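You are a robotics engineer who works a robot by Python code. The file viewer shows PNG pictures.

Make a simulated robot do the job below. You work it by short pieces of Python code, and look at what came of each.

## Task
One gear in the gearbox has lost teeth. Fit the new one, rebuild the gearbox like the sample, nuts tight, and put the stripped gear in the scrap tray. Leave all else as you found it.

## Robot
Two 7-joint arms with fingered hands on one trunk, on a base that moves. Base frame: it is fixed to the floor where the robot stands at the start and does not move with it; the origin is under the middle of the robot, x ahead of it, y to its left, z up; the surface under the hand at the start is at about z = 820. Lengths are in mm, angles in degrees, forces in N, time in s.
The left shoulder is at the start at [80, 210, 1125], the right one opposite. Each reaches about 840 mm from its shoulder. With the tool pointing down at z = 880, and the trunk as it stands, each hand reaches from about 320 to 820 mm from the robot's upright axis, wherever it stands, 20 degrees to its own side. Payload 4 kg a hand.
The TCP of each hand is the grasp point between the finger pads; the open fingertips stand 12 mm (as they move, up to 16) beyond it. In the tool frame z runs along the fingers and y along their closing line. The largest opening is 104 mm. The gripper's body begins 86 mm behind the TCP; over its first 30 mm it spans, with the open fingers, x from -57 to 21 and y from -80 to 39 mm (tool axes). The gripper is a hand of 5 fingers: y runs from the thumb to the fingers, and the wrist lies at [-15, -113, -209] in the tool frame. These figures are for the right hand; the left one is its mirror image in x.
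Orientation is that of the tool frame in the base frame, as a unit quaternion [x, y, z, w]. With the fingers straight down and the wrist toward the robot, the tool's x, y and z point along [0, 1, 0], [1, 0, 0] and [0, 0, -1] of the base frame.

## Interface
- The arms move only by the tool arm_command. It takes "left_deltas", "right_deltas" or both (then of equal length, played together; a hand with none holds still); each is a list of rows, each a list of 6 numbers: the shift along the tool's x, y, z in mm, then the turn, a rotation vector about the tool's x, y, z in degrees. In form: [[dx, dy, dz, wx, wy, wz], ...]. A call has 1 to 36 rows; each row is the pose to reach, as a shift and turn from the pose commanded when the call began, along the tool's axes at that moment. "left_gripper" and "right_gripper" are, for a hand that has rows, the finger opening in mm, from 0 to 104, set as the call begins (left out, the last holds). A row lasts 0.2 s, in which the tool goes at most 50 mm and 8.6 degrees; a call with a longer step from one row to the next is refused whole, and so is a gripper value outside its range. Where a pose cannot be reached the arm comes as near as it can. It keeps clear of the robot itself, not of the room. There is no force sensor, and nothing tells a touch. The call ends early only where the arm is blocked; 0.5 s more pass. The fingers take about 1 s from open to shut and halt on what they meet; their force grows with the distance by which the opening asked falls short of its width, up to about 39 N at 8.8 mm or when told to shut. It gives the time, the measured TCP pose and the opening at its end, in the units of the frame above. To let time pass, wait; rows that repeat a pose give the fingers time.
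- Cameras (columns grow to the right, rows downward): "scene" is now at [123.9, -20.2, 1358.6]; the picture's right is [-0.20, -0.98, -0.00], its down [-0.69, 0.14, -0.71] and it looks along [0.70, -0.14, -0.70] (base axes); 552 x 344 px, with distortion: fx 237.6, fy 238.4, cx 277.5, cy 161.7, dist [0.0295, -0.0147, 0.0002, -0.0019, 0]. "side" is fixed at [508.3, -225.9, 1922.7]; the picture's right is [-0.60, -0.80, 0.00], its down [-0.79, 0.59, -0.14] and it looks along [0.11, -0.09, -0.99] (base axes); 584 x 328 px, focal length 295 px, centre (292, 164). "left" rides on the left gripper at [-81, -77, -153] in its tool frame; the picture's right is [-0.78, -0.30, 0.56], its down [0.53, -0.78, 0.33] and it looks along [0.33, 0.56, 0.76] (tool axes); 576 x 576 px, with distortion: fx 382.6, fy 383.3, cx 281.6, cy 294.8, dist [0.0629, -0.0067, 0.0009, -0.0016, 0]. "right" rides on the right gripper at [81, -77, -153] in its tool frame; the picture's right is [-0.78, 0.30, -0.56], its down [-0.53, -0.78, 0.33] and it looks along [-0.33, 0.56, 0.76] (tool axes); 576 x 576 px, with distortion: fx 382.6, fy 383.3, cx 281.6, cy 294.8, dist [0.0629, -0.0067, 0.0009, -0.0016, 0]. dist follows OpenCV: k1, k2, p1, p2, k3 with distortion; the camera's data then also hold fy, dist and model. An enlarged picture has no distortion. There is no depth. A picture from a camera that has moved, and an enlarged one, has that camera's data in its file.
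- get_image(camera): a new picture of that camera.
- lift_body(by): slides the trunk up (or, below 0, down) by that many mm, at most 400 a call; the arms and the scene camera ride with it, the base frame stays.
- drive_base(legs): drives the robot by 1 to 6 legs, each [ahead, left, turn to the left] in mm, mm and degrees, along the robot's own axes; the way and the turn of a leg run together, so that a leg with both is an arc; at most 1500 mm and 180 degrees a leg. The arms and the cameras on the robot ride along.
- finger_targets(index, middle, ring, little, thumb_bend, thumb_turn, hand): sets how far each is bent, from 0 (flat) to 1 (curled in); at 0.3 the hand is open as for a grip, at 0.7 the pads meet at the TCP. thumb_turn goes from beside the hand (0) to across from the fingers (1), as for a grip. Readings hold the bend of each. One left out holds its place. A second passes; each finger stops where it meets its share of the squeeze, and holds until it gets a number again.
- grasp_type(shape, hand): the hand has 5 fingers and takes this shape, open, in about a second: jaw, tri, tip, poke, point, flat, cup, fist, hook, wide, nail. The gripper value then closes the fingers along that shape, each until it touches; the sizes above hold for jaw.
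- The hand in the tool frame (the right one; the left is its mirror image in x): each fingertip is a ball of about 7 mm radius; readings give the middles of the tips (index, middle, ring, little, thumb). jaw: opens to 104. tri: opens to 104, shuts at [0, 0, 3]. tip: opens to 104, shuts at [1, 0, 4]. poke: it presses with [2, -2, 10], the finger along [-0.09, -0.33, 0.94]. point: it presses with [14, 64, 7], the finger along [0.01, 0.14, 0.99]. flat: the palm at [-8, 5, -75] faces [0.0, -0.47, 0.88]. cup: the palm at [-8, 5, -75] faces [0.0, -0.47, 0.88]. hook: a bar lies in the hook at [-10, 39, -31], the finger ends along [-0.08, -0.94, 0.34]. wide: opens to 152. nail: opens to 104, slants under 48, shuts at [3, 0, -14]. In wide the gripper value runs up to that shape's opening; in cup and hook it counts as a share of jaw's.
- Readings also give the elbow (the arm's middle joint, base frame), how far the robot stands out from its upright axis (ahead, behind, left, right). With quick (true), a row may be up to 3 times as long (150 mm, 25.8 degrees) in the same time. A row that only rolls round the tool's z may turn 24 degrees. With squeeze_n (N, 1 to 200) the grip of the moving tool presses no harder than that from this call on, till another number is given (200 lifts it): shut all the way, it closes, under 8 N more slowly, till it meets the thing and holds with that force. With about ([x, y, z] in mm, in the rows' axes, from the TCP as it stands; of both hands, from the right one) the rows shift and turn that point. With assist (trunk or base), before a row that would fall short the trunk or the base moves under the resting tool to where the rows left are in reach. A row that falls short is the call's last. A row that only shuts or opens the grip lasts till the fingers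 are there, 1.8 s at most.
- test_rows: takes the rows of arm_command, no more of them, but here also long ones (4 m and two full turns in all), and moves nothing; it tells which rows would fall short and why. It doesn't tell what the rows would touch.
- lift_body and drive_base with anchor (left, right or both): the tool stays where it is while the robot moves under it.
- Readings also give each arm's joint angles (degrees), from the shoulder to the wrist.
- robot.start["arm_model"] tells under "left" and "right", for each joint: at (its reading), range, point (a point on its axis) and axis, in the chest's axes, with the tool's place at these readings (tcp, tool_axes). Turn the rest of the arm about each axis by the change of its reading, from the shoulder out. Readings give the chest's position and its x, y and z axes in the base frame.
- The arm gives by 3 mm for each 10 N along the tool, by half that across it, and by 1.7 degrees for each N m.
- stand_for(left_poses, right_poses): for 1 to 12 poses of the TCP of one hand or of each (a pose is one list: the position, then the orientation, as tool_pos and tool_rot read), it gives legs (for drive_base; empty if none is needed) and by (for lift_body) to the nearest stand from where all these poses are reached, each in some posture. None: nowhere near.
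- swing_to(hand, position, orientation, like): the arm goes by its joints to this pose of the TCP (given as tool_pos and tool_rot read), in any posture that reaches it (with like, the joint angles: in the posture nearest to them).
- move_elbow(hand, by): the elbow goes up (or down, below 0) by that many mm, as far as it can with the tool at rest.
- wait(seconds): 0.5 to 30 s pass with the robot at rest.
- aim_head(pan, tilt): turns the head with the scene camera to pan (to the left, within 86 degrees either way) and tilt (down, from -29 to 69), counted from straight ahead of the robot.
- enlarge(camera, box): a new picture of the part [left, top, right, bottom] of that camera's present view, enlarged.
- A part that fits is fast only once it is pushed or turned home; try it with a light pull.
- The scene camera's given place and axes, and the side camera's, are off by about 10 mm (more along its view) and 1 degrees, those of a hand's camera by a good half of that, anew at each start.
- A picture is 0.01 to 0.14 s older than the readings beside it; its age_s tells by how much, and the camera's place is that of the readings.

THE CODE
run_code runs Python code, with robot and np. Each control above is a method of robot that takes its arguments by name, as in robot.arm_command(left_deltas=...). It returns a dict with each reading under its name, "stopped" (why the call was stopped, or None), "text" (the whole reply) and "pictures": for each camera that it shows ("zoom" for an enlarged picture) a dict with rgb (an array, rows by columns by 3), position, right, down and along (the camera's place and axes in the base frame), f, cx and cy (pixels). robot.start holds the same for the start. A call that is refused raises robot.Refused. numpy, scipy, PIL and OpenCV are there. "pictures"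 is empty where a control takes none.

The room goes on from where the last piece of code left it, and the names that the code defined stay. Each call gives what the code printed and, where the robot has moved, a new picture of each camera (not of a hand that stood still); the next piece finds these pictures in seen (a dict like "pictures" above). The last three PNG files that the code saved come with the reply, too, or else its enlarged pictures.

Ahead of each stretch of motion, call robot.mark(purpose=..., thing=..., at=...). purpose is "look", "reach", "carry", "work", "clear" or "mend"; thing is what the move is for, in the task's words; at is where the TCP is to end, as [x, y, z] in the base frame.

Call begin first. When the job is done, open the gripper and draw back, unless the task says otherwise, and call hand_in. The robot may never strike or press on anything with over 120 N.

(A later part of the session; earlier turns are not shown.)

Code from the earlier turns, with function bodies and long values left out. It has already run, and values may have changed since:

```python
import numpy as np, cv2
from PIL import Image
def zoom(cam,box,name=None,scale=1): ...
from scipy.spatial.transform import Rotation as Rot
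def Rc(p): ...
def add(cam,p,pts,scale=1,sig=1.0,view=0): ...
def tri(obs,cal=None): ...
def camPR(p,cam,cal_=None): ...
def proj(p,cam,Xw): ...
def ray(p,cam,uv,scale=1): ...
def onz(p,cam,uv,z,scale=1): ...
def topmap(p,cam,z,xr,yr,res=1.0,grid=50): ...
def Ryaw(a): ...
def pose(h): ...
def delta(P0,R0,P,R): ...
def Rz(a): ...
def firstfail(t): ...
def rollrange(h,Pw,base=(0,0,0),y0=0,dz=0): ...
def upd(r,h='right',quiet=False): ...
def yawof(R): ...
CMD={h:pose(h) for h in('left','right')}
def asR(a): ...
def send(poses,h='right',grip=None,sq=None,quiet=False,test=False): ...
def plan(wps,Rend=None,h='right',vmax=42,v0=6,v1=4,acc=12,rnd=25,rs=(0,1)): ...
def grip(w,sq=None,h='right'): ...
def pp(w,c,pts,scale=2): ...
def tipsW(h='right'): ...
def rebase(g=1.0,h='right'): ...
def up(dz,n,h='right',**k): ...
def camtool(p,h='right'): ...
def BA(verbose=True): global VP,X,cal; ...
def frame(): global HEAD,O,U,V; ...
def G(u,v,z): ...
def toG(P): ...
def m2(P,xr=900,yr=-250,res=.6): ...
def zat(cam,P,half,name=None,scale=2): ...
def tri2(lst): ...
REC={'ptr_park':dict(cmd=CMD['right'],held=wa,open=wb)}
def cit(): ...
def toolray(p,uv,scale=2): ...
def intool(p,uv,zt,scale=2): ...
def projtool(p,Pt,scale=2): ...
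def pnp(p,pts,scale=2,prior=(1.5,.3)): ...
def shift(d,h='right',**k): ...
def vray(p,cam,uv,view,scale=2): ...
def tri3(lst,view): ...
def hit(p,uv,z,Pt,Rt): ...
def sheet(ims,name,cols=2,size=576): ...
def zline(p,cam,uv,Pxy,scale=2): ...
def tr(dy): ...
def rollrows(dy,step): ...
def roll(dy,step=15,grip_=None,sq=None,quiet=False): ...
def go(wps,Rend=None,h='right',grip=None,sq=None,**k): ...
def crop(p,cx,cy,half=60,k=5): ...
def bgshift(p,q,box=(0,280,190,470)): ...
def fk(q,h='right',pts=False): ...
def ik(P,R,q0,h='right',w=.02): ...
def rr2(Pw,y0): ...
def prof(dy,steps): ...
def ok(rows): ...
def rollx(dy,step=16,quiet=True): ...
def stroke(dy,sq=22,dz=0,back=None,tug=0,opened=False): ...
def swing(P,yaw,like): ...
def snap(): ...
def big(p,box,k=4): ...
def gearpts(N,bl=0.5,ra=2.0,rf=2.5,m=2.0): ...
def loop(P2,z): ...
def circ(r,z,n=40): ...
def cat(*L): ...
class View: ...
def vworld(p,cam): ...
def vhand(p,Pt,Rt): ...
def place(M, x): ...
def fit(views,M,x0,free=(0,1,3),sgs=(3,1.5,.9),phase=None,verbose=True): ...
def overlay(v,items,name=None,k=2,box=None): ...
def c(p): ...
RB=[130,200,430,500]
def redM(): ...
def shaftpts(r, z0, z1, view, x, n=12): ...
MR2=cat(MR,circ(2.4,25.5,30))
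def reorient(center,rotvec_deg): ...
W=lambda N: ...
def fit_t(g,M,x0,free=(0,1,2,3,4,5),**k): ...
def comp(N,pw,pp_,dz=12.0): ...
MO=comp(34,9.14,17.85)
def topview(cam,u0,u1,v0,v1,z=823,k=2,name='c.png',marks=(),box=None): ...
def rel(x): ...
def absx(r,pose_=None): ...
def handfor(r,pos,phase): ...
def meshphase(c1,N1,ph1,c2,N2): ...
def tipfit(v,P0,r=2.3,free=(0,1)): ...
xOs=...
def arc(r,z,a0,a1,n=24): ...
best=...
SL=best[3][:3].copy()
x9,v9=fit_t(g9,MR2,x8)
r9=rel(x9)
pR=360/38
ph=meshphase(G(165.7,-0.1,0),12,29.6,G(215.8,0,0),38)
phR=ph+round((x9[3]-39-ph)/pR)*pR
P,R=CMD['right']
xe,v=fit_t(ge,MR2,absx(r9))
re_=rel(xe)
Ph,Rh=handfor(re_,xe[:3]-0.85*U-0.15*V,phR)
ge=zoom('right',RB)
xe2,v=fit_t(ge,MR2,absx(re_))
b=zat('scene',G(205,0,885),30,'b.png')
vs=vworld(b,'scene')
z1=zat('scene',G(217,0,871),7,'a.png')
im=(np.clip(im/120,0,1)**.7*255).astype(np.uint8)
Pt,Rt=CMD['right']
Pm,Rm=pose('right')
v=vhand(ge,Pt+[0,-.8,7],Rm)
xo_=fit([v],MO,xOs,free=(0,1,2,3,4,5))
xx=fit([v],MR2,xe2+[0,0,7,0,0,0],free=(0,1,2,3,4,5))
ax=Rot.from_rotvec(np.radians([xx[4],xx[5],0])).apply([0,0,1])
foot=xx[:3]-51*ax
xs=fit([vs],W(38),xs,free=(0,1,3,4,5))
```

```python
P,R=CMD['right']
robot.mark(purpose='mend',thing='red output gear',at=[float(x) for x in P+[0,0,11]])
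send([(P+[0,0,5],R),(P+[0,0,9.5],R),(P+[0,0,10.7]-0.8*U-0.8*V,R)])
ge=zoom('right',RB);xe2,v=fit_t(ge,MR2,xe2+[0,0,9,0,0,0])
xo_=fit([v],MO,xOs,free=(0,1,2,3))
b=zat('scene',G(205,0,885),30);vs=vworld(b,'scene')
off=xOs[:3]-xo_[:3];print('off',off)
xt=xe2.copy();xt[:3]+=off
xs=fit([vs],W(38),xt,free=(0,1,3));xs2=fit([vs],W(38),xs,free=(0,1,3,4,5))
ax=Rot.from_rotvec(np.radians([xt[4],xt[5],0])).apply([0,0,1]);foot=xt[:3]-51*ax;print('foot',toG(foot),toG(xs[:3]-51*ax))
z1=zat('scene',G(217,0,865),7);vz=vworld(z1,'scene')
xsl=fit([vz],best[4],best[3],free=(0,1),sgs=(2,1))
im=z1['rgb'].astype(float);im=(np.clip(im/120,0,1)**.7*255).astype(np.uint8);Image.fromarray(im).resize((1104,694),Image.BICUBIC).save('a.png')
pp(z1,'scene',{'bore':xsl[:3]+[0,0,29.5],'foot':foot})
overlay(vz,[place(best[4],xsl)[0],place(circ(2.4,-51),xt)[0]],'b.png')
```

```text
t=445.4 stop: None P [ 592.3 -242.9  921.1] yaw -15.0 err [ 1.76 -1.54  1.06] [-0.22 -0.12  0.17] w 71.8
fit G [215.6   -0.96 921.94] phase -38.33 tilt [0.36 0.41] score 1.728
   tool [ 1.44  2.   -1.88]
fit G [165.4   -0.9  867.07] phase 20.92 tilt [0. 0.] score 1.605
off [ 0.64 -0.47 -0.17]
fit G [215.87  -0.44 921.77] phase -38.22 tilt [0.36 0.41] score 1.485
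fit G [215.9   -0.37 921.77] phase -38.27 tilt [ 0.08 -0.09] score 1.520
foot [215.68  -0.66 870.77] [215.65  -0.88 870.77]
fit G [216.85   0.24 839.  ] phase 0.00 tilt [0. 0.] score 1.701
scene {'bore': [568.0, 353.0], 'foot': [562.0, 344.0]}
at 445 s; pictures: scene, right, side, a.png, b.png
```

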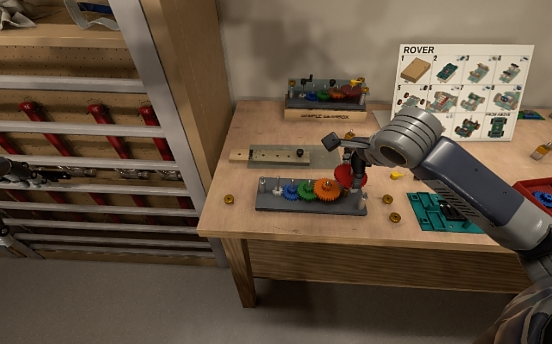

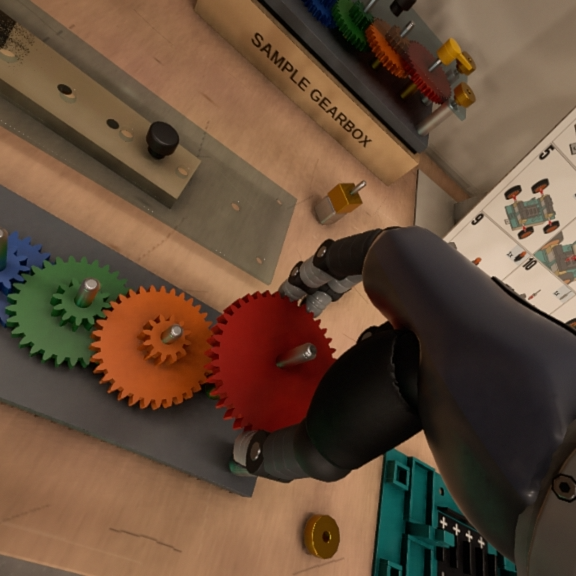

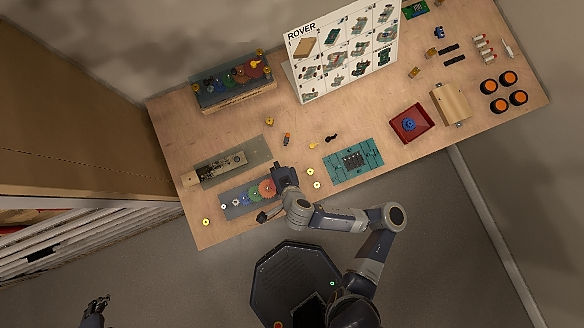

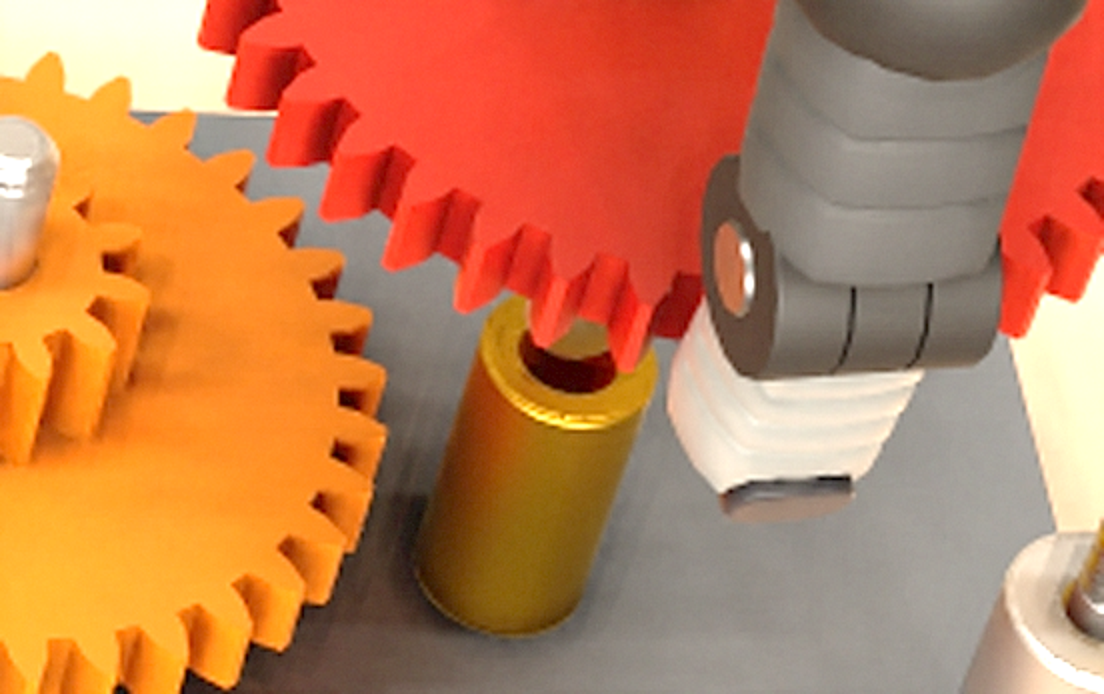

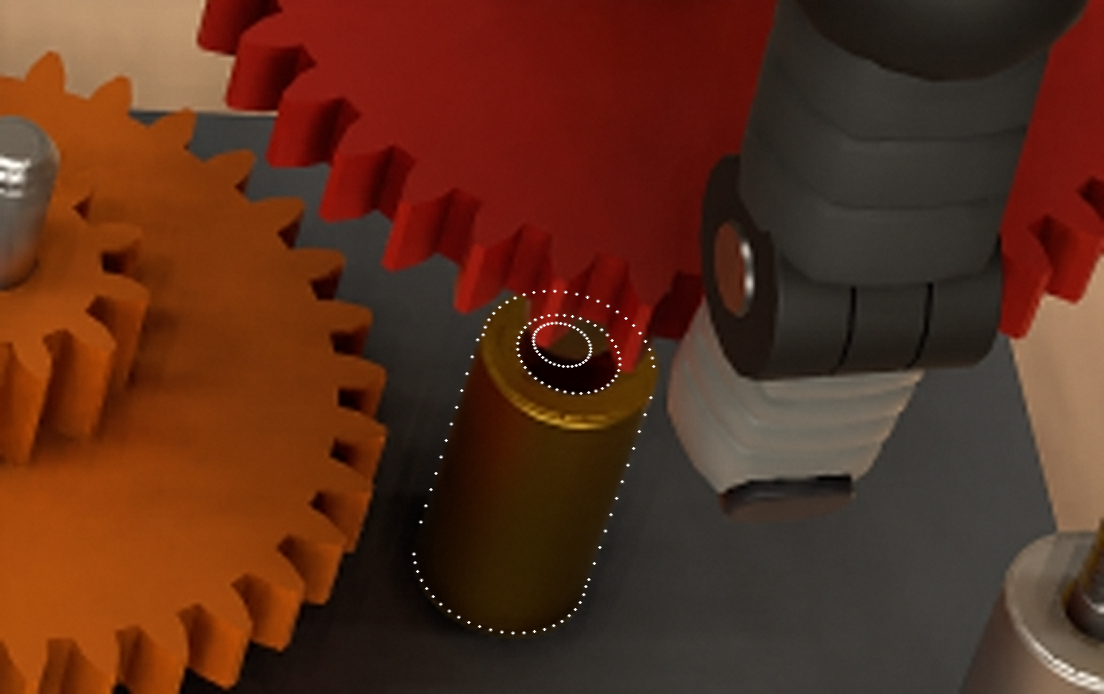

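```python
P,R=CMD['right'];re_=rel(xe2)
robot.mark(purpose='carry',thing='red output gear',at=[float(x) for x in P-[0,0,44]])
P1=P+0.35*U+0.35*V
send([(P1-[0,0,d],R) for d in(1,2.5,4,5.5)])
def redcheck(x0):
    global ge,v,xo_,vs
    ge=zoom('right',RB);x,v=fit_t(ge,MR2,x0)
    xo_=fit([v],MO,xOs,free=(0,1,2,3))
    off=xOs[:3]-xo_[:3];xt=x.copy();xt[:3]+=off
    ax=Rot.from_rotvec(np.radians([xt[4],xt[5],0])).apply([0,0,1]);print('true',toG(xt[:3]),'foot',toG(xt[:3]-51*ax))
    want=meshphase(xo_,12,xo_[3]+8.71,x,38);want+=round((x[3]-want)/pR)*pR;print('mesh wants',want)
    return x,xt,want
xe3,xt,want=redcheck(absx(re_))
z1=zat('scene',G(217,0,865),7)
im=z1['rgb'].astype(float);im=(np.clip(im/120,0,1)**.7*255).astype(np.uint8);Image.fromarray(im).resize((1104,694),Image.BICUBIC).save('a.png')
```

```text
t=447.3 stop: None P [ 591.9 -241.5  915.5] yaw -15.0 err [1.1  0.29 0.96] [-0.22 -0.12  0.17] w 71.8
fit G [215.93  -0.63 916.46] phase -38.40 tilt [0.1  0.47] score 1.710
   tool [ 1.46  1.98 -1.9 ]
fit G [165.91  -0.07 866.45] phase 20.94 tilt [0. 0.] score 1.589
true [215.72  -0.73 916.91] foot [215.74  -1.16 865.91]
mesh wants -38.44219786600803
at 447 s; pictures: scene, right, side, a.png
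```

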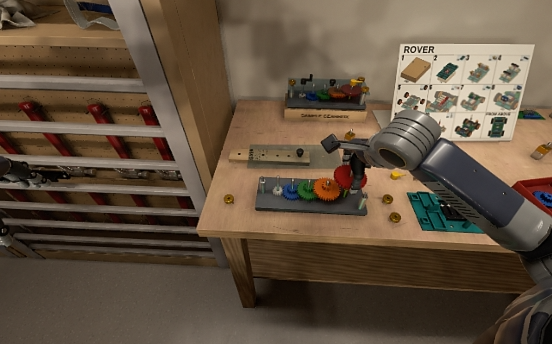

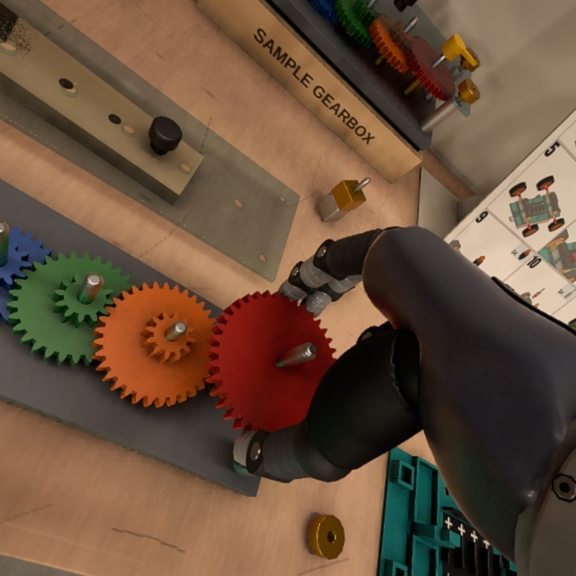

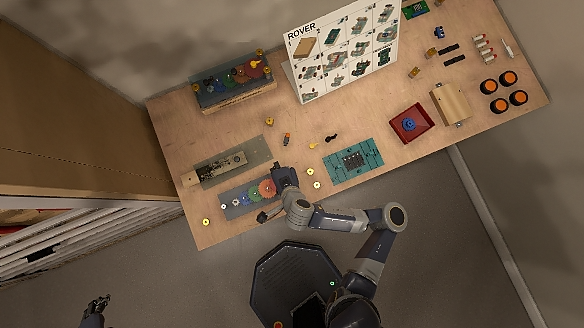

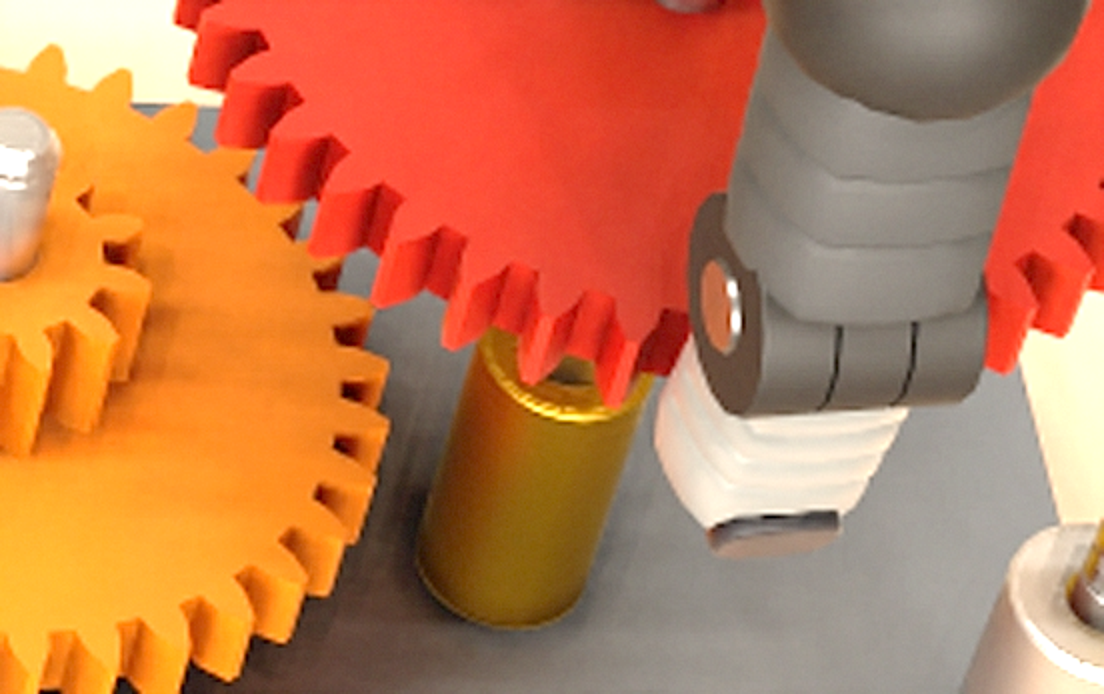

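```python
P,R=CMD['right'];re_=rel(xe3)
dl=-0.2*U+0.6*V
send([(P-[0,0,d]+dl*min(1,d/12),R) for d in(3,8,14,19.5,23,25)])
xe4,xt,want=redcheck(absx(re_))
b=zat('scene',G(205,0,875),30,'b.png');vs=vworld(b,'scene');xs=fit([vs],W(38),xt,free=(0,1,3))
z1=zat('scene',G(217,0,855),7);vz=vworld(z1,'scene')
im=z1['rgb'].astype(float);im=(np.clip(im/120,0,1)**.7*255).astype(np.uint8);vz.p=dict(z1,rgb=im)
overlay(vz,[place(best[4],xsl)[0]],'c.png')
overlay(v,[place(MR2,xe4)[0],place(MO,xo_)[0]],'a.png')
```

```text
t=448.8 stop: None P [ 592.1 -243.7  890.5] yaw -15.1 err [ 0.67 -1.96  0.96] [-0.13 -0.05  0.01] w 71.4
fit G [215.25  -0.06 891.37] phase -37.68 tilt [0.51 0.11] score 1.721
   tool [ 1.94  1.95 -1.8 ]
fit G [166.02   0.02 866.14] phase 20.96 tilt [0. 0.] score 1.489
true [214.93  -0.25 892.13] foot [214.52  -0.46 841.13]
mesh wants -37.71546418641191
fit G [214.94  -0.17 892.13] phase -37.44 tilt [0.51 0.11] score 1.804
at 449 s; pictures: scene, right, side, b.png, c.png, a.png
```

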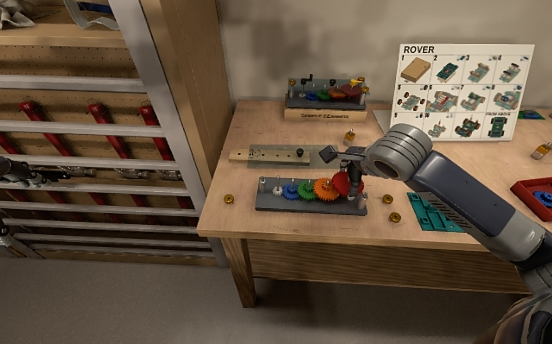

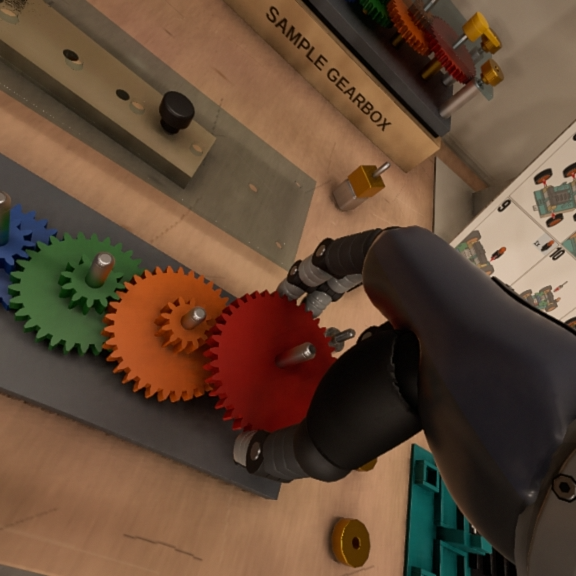

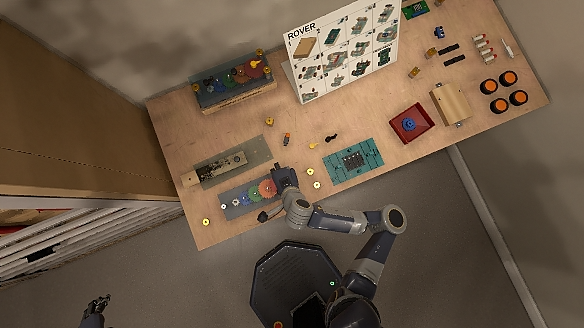

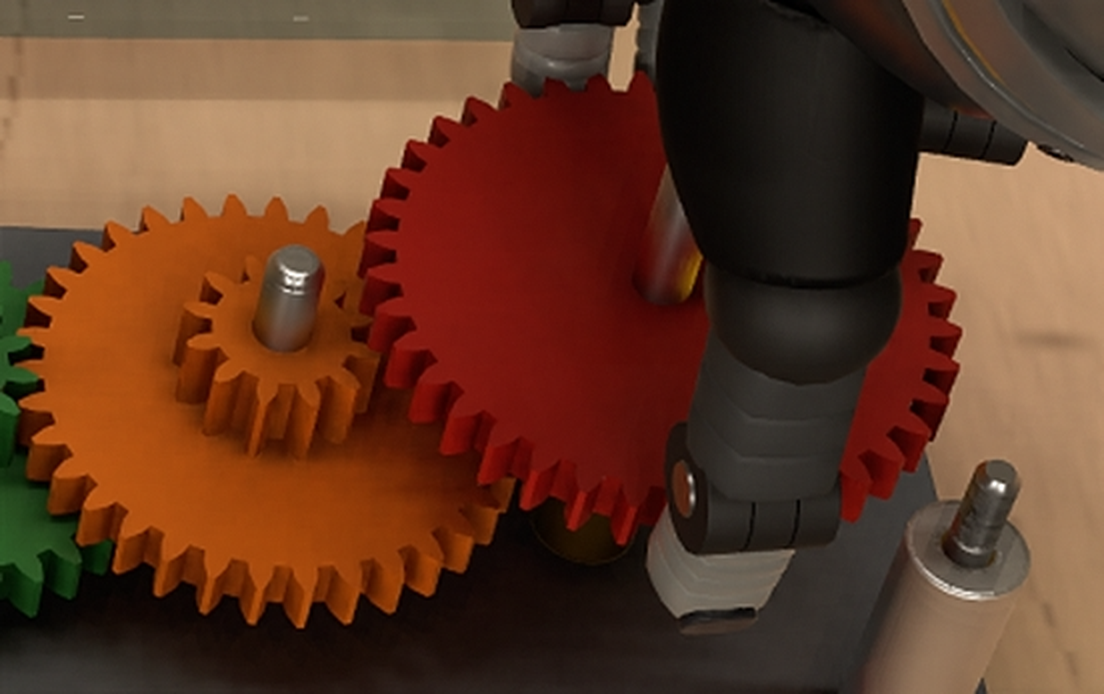

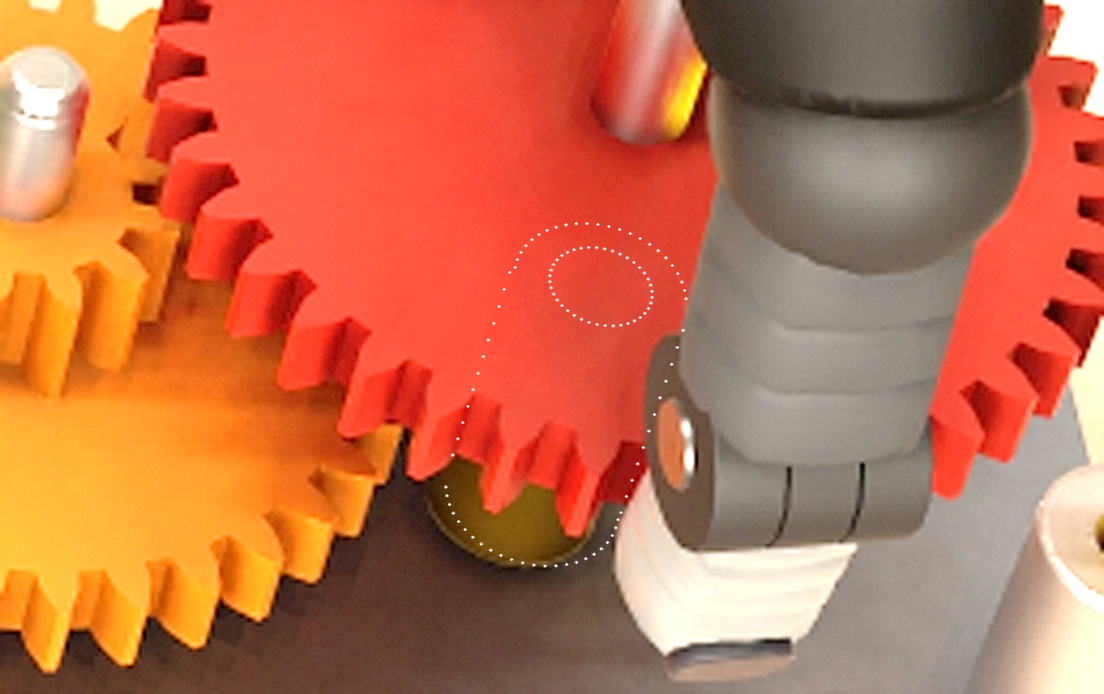

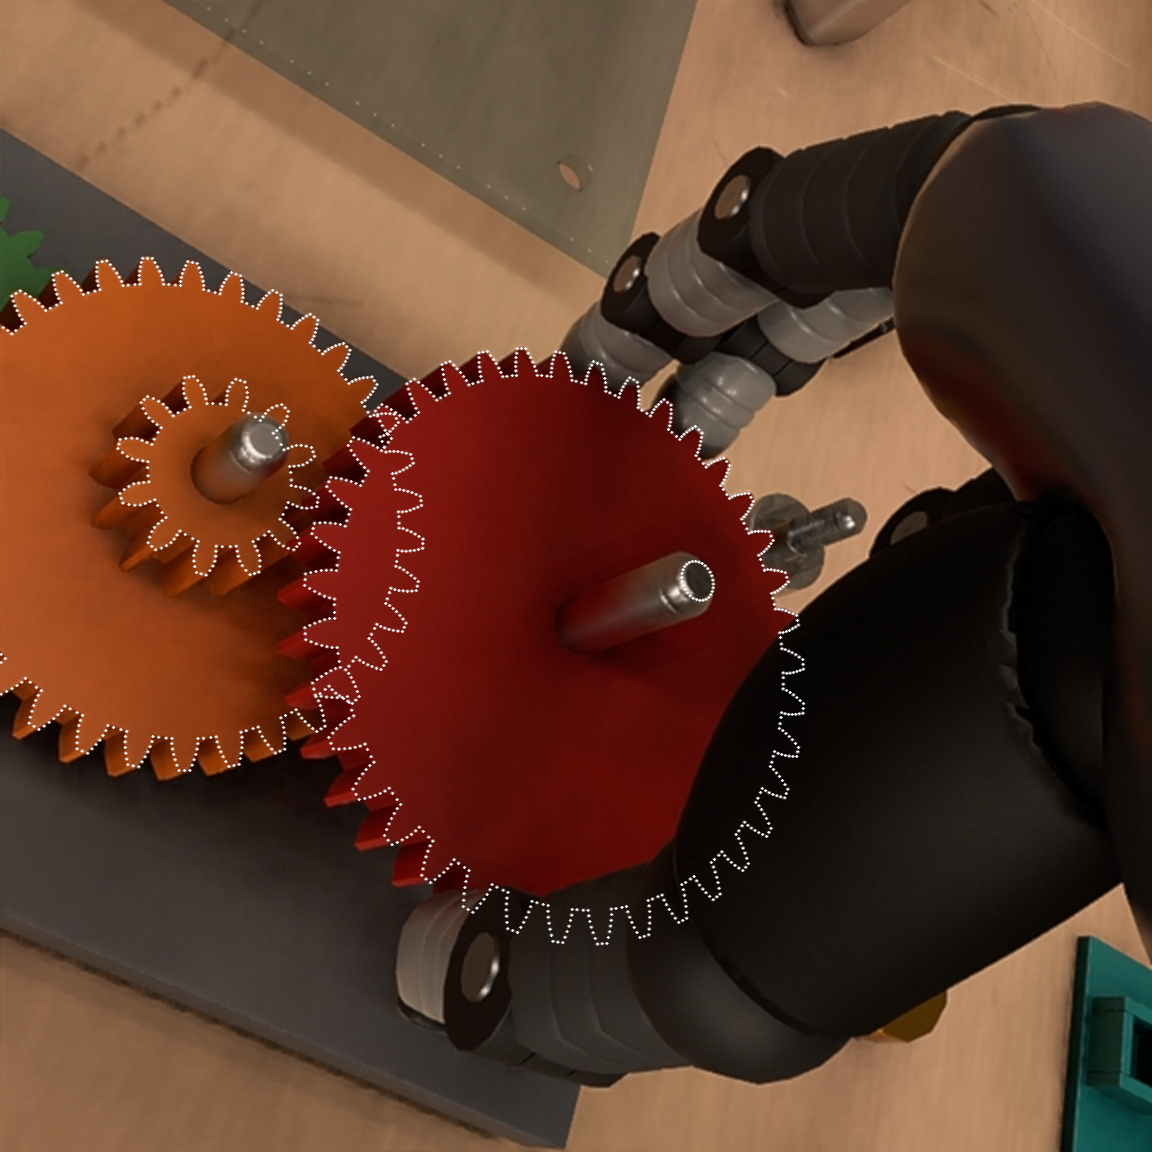

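```python
P,R=CMD['right'];re_=rel(xe4)
dl=0.8*U+0.05*V
send([(P+dl-[0,0,d],R) for d in(0.3,1.5,3,4.6,6.2)])
xe5,xt,want=redcheck(absx(re_));r5=rel(xe5)
print(r5[0]-re_[0],xo_[2]-(866.14))
if abs(r5[0][2]-re_[0][2])<0.3 and xt[2]<886.9:
    P,R=CMD['right'];rest=xt[2]-877.1
    send([(P-[0,0,d],R) for d in(2.5,5.5,rest-1.2,rest)])
    xe6,xt,want=redcheck(absx(r5))
b=zat('scene',G(205,0,875),30,'b.png')
overlay(v,[place(MO,xo_)[0]],'a.png')
```

```text
t=450.1 stop: None P [ 593.5 -244.3  883.7] yaw -15.1 err [ 2.22 -1.77  0.36] [-0.13 -0.05  0.01] w 71.4
fit G [216.27   0.25 884.72] phase -37.61 tilt [ 0.45 -0.06] score 1.708
   tool [ 1.71  2.2  -1.36]
fit G [166.17  -0.44 866.9 ] phase 21.02 tilt [0. 0.] score 1.521
true [215.81   0.52 884.72] foot [215.41   0.48 833.72]
mesh wants -36.57145819198868
[-0.23  0.26  0.45] 0.7577337210318547
at 450 s; pictures: scene, right, side, b.png, a.png
```

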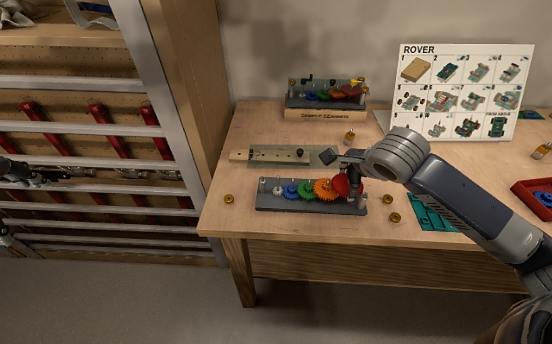

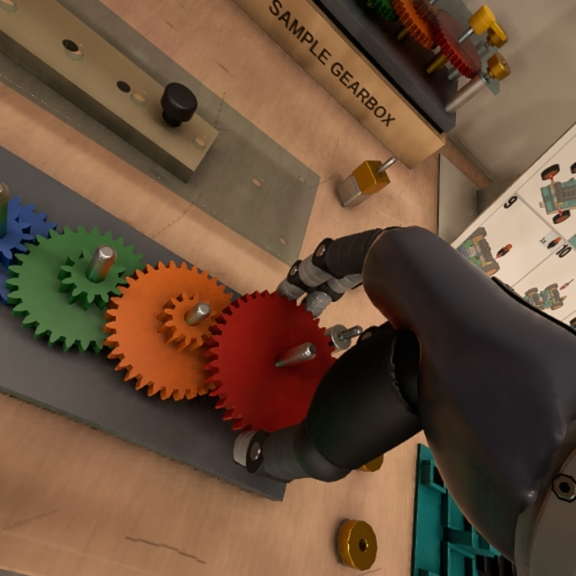

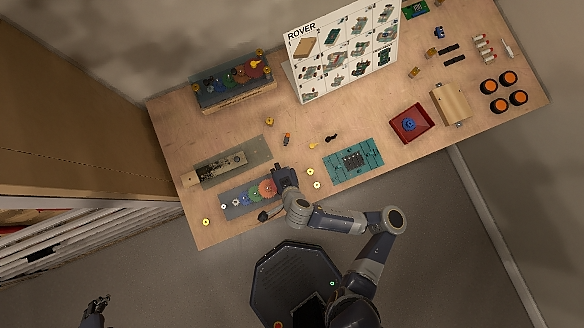

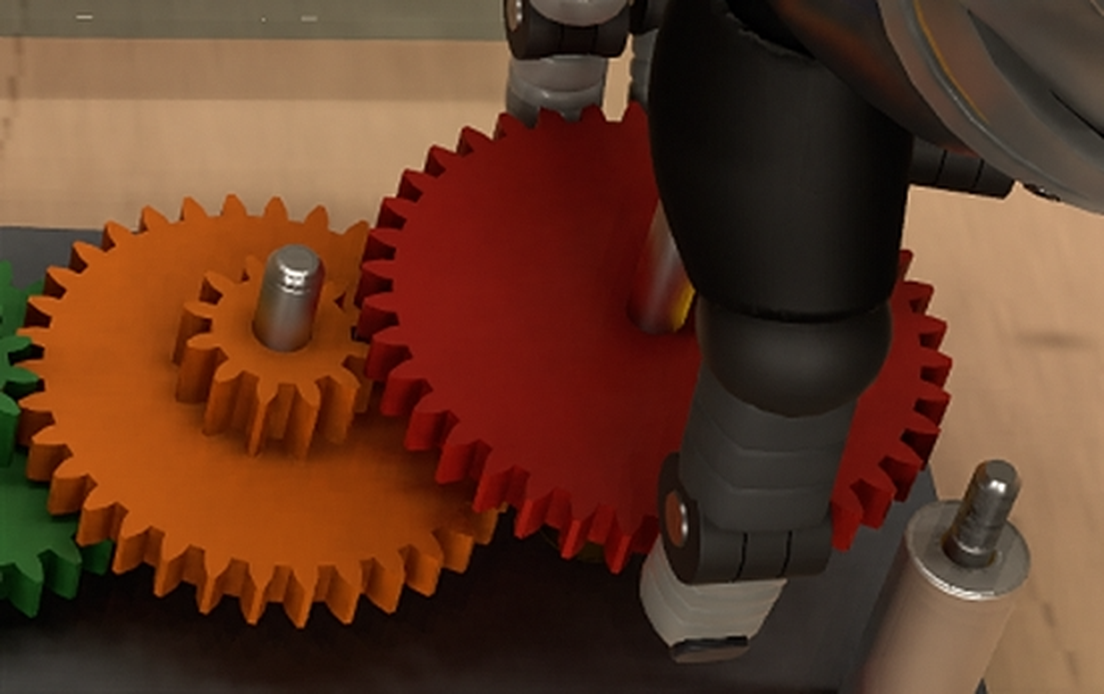

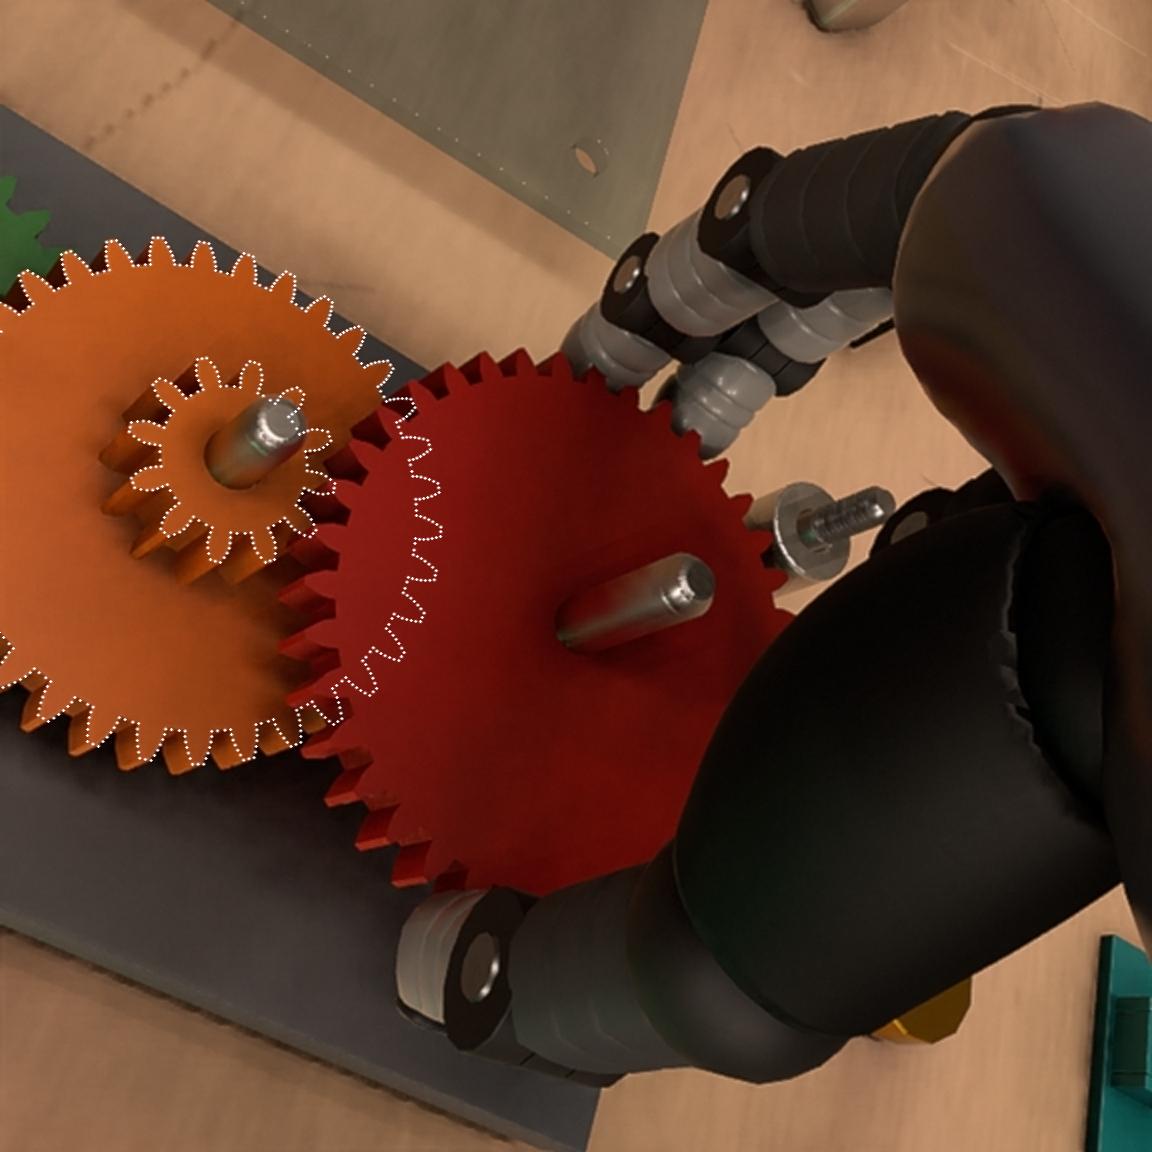

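```python
P,R=CMD['right']
send([(P-[0,0,d]-0.3*V*min(1,d/4),R) for d in(2.5,5.2,7,7.8)])
xe6,xt,want=redcheck(absx(r5))
if xt[2]<877.8:
    P,R=CMD['right']
    robot.mark(purpose='clear',thing='red output gear',at=[float(x) for x in P+[0,0,50]])
    send([CMD['right']],grip=96,quiet=True)
    xR,xRt,want=redcheck(xe6)
    overlay(v,[place(MR2,xR)[0],place(MO,xo_)[0]],'a.png')
    REC['red_set']=dict(cmd=CMD['right'],x=xR)
    kn=G(97.5,143,900)
    ps=plan([[P[0],P[1],925],[kn[0],kn[1],925],kn],76,v0=6,acc=10,rnd=22,rs=(.22,.9))
    print(len(ps),send(ps,test=True)[:600])
```

```text
t=451.2 stop: None P [ 593.5 -245.3  875.3] yaw -15.0 err [ 2.51 -2.84 -0.24] [-0.22 -0.12  0.17] w 71.4
fit G [216.36   0.07 876.81] phase -37.61 tilt [ 1.15 -0.3 ] score 1.753
   tool [ 1.63  2.32 -1.25]
fit G [165.65  -0.54 866.78] phase 21.05 tilt [0. 0.] score 1.666
true [216.42   0.44 876.94] foot [215.36   0.45 825.95]
mesh wants -36.72207120309372
fit G [215.92   0.44 876.62] phase -37.73 tilt [0.38 0.11] score 1.815
   tool [ 2.07  2.68 -1.05]
fit G [166.08  -0.16 867.03] phase 21.02 tilt [0. 0.] score 1.646
true [215.54   0.42 876.5 ] foot [215.24   0.25 825.5 ]
mesh wants -36.72066840648637
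17 every row is in reach
right fingertips at the last pose, as now bent (base frame): [[768.0, -108.0, 896.0], [785.0, -112.0, 896.0], [785.0, -176.0, 956.0], [797.0, -180.0, 963.0], [748.0, -218.0, 897.0]]
at 453 s; pictures: scene, right, side, a.png
```

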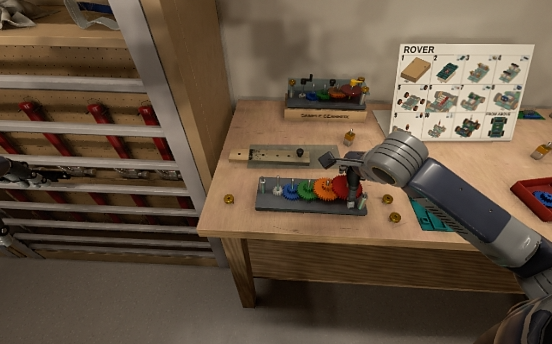

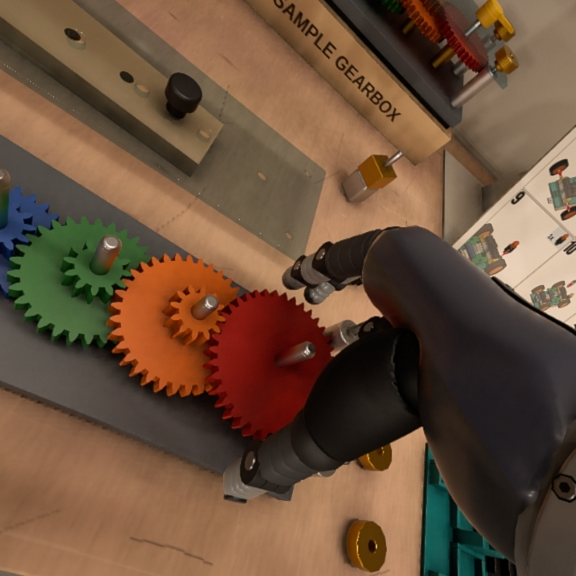

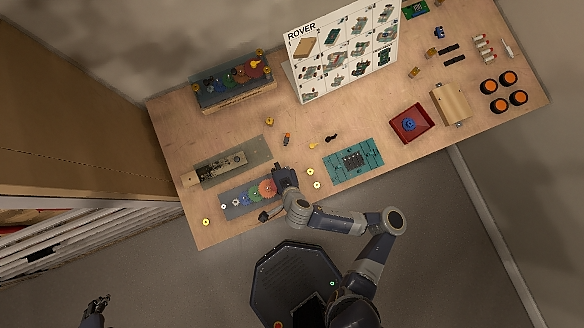

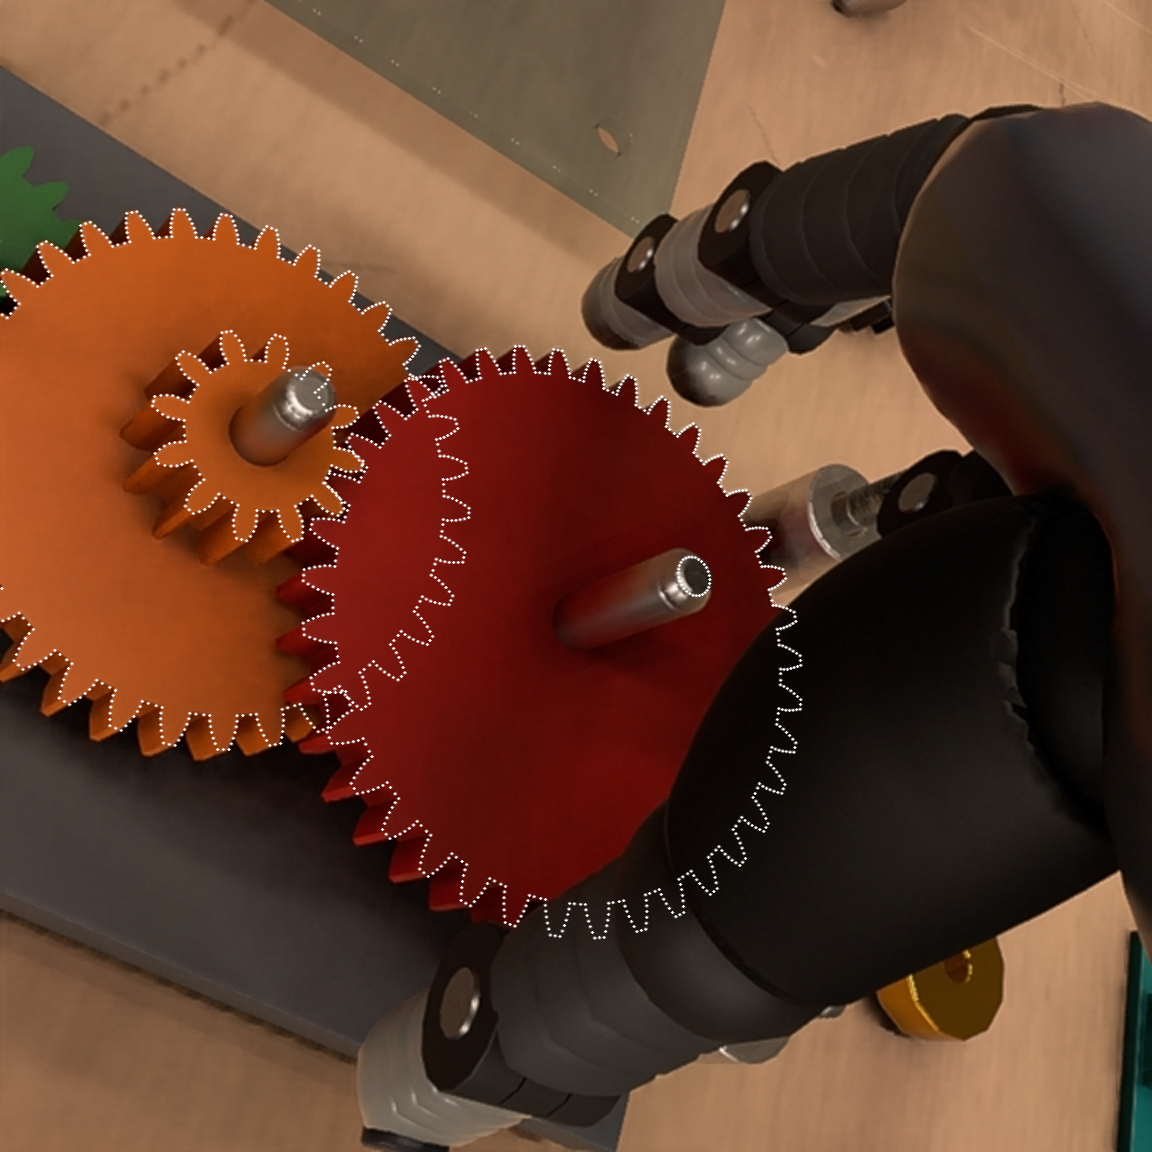

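```python
c1=zoom('right',[20,0,240,220],'a.png',2);c2=zoom('right',[170,100,350,280],'b.png',2)
c3=zoom('scene',[236,125,346,194],'c.png',2)
```

```text
at 453 s; pictures: a.png, b.png, c.png
```

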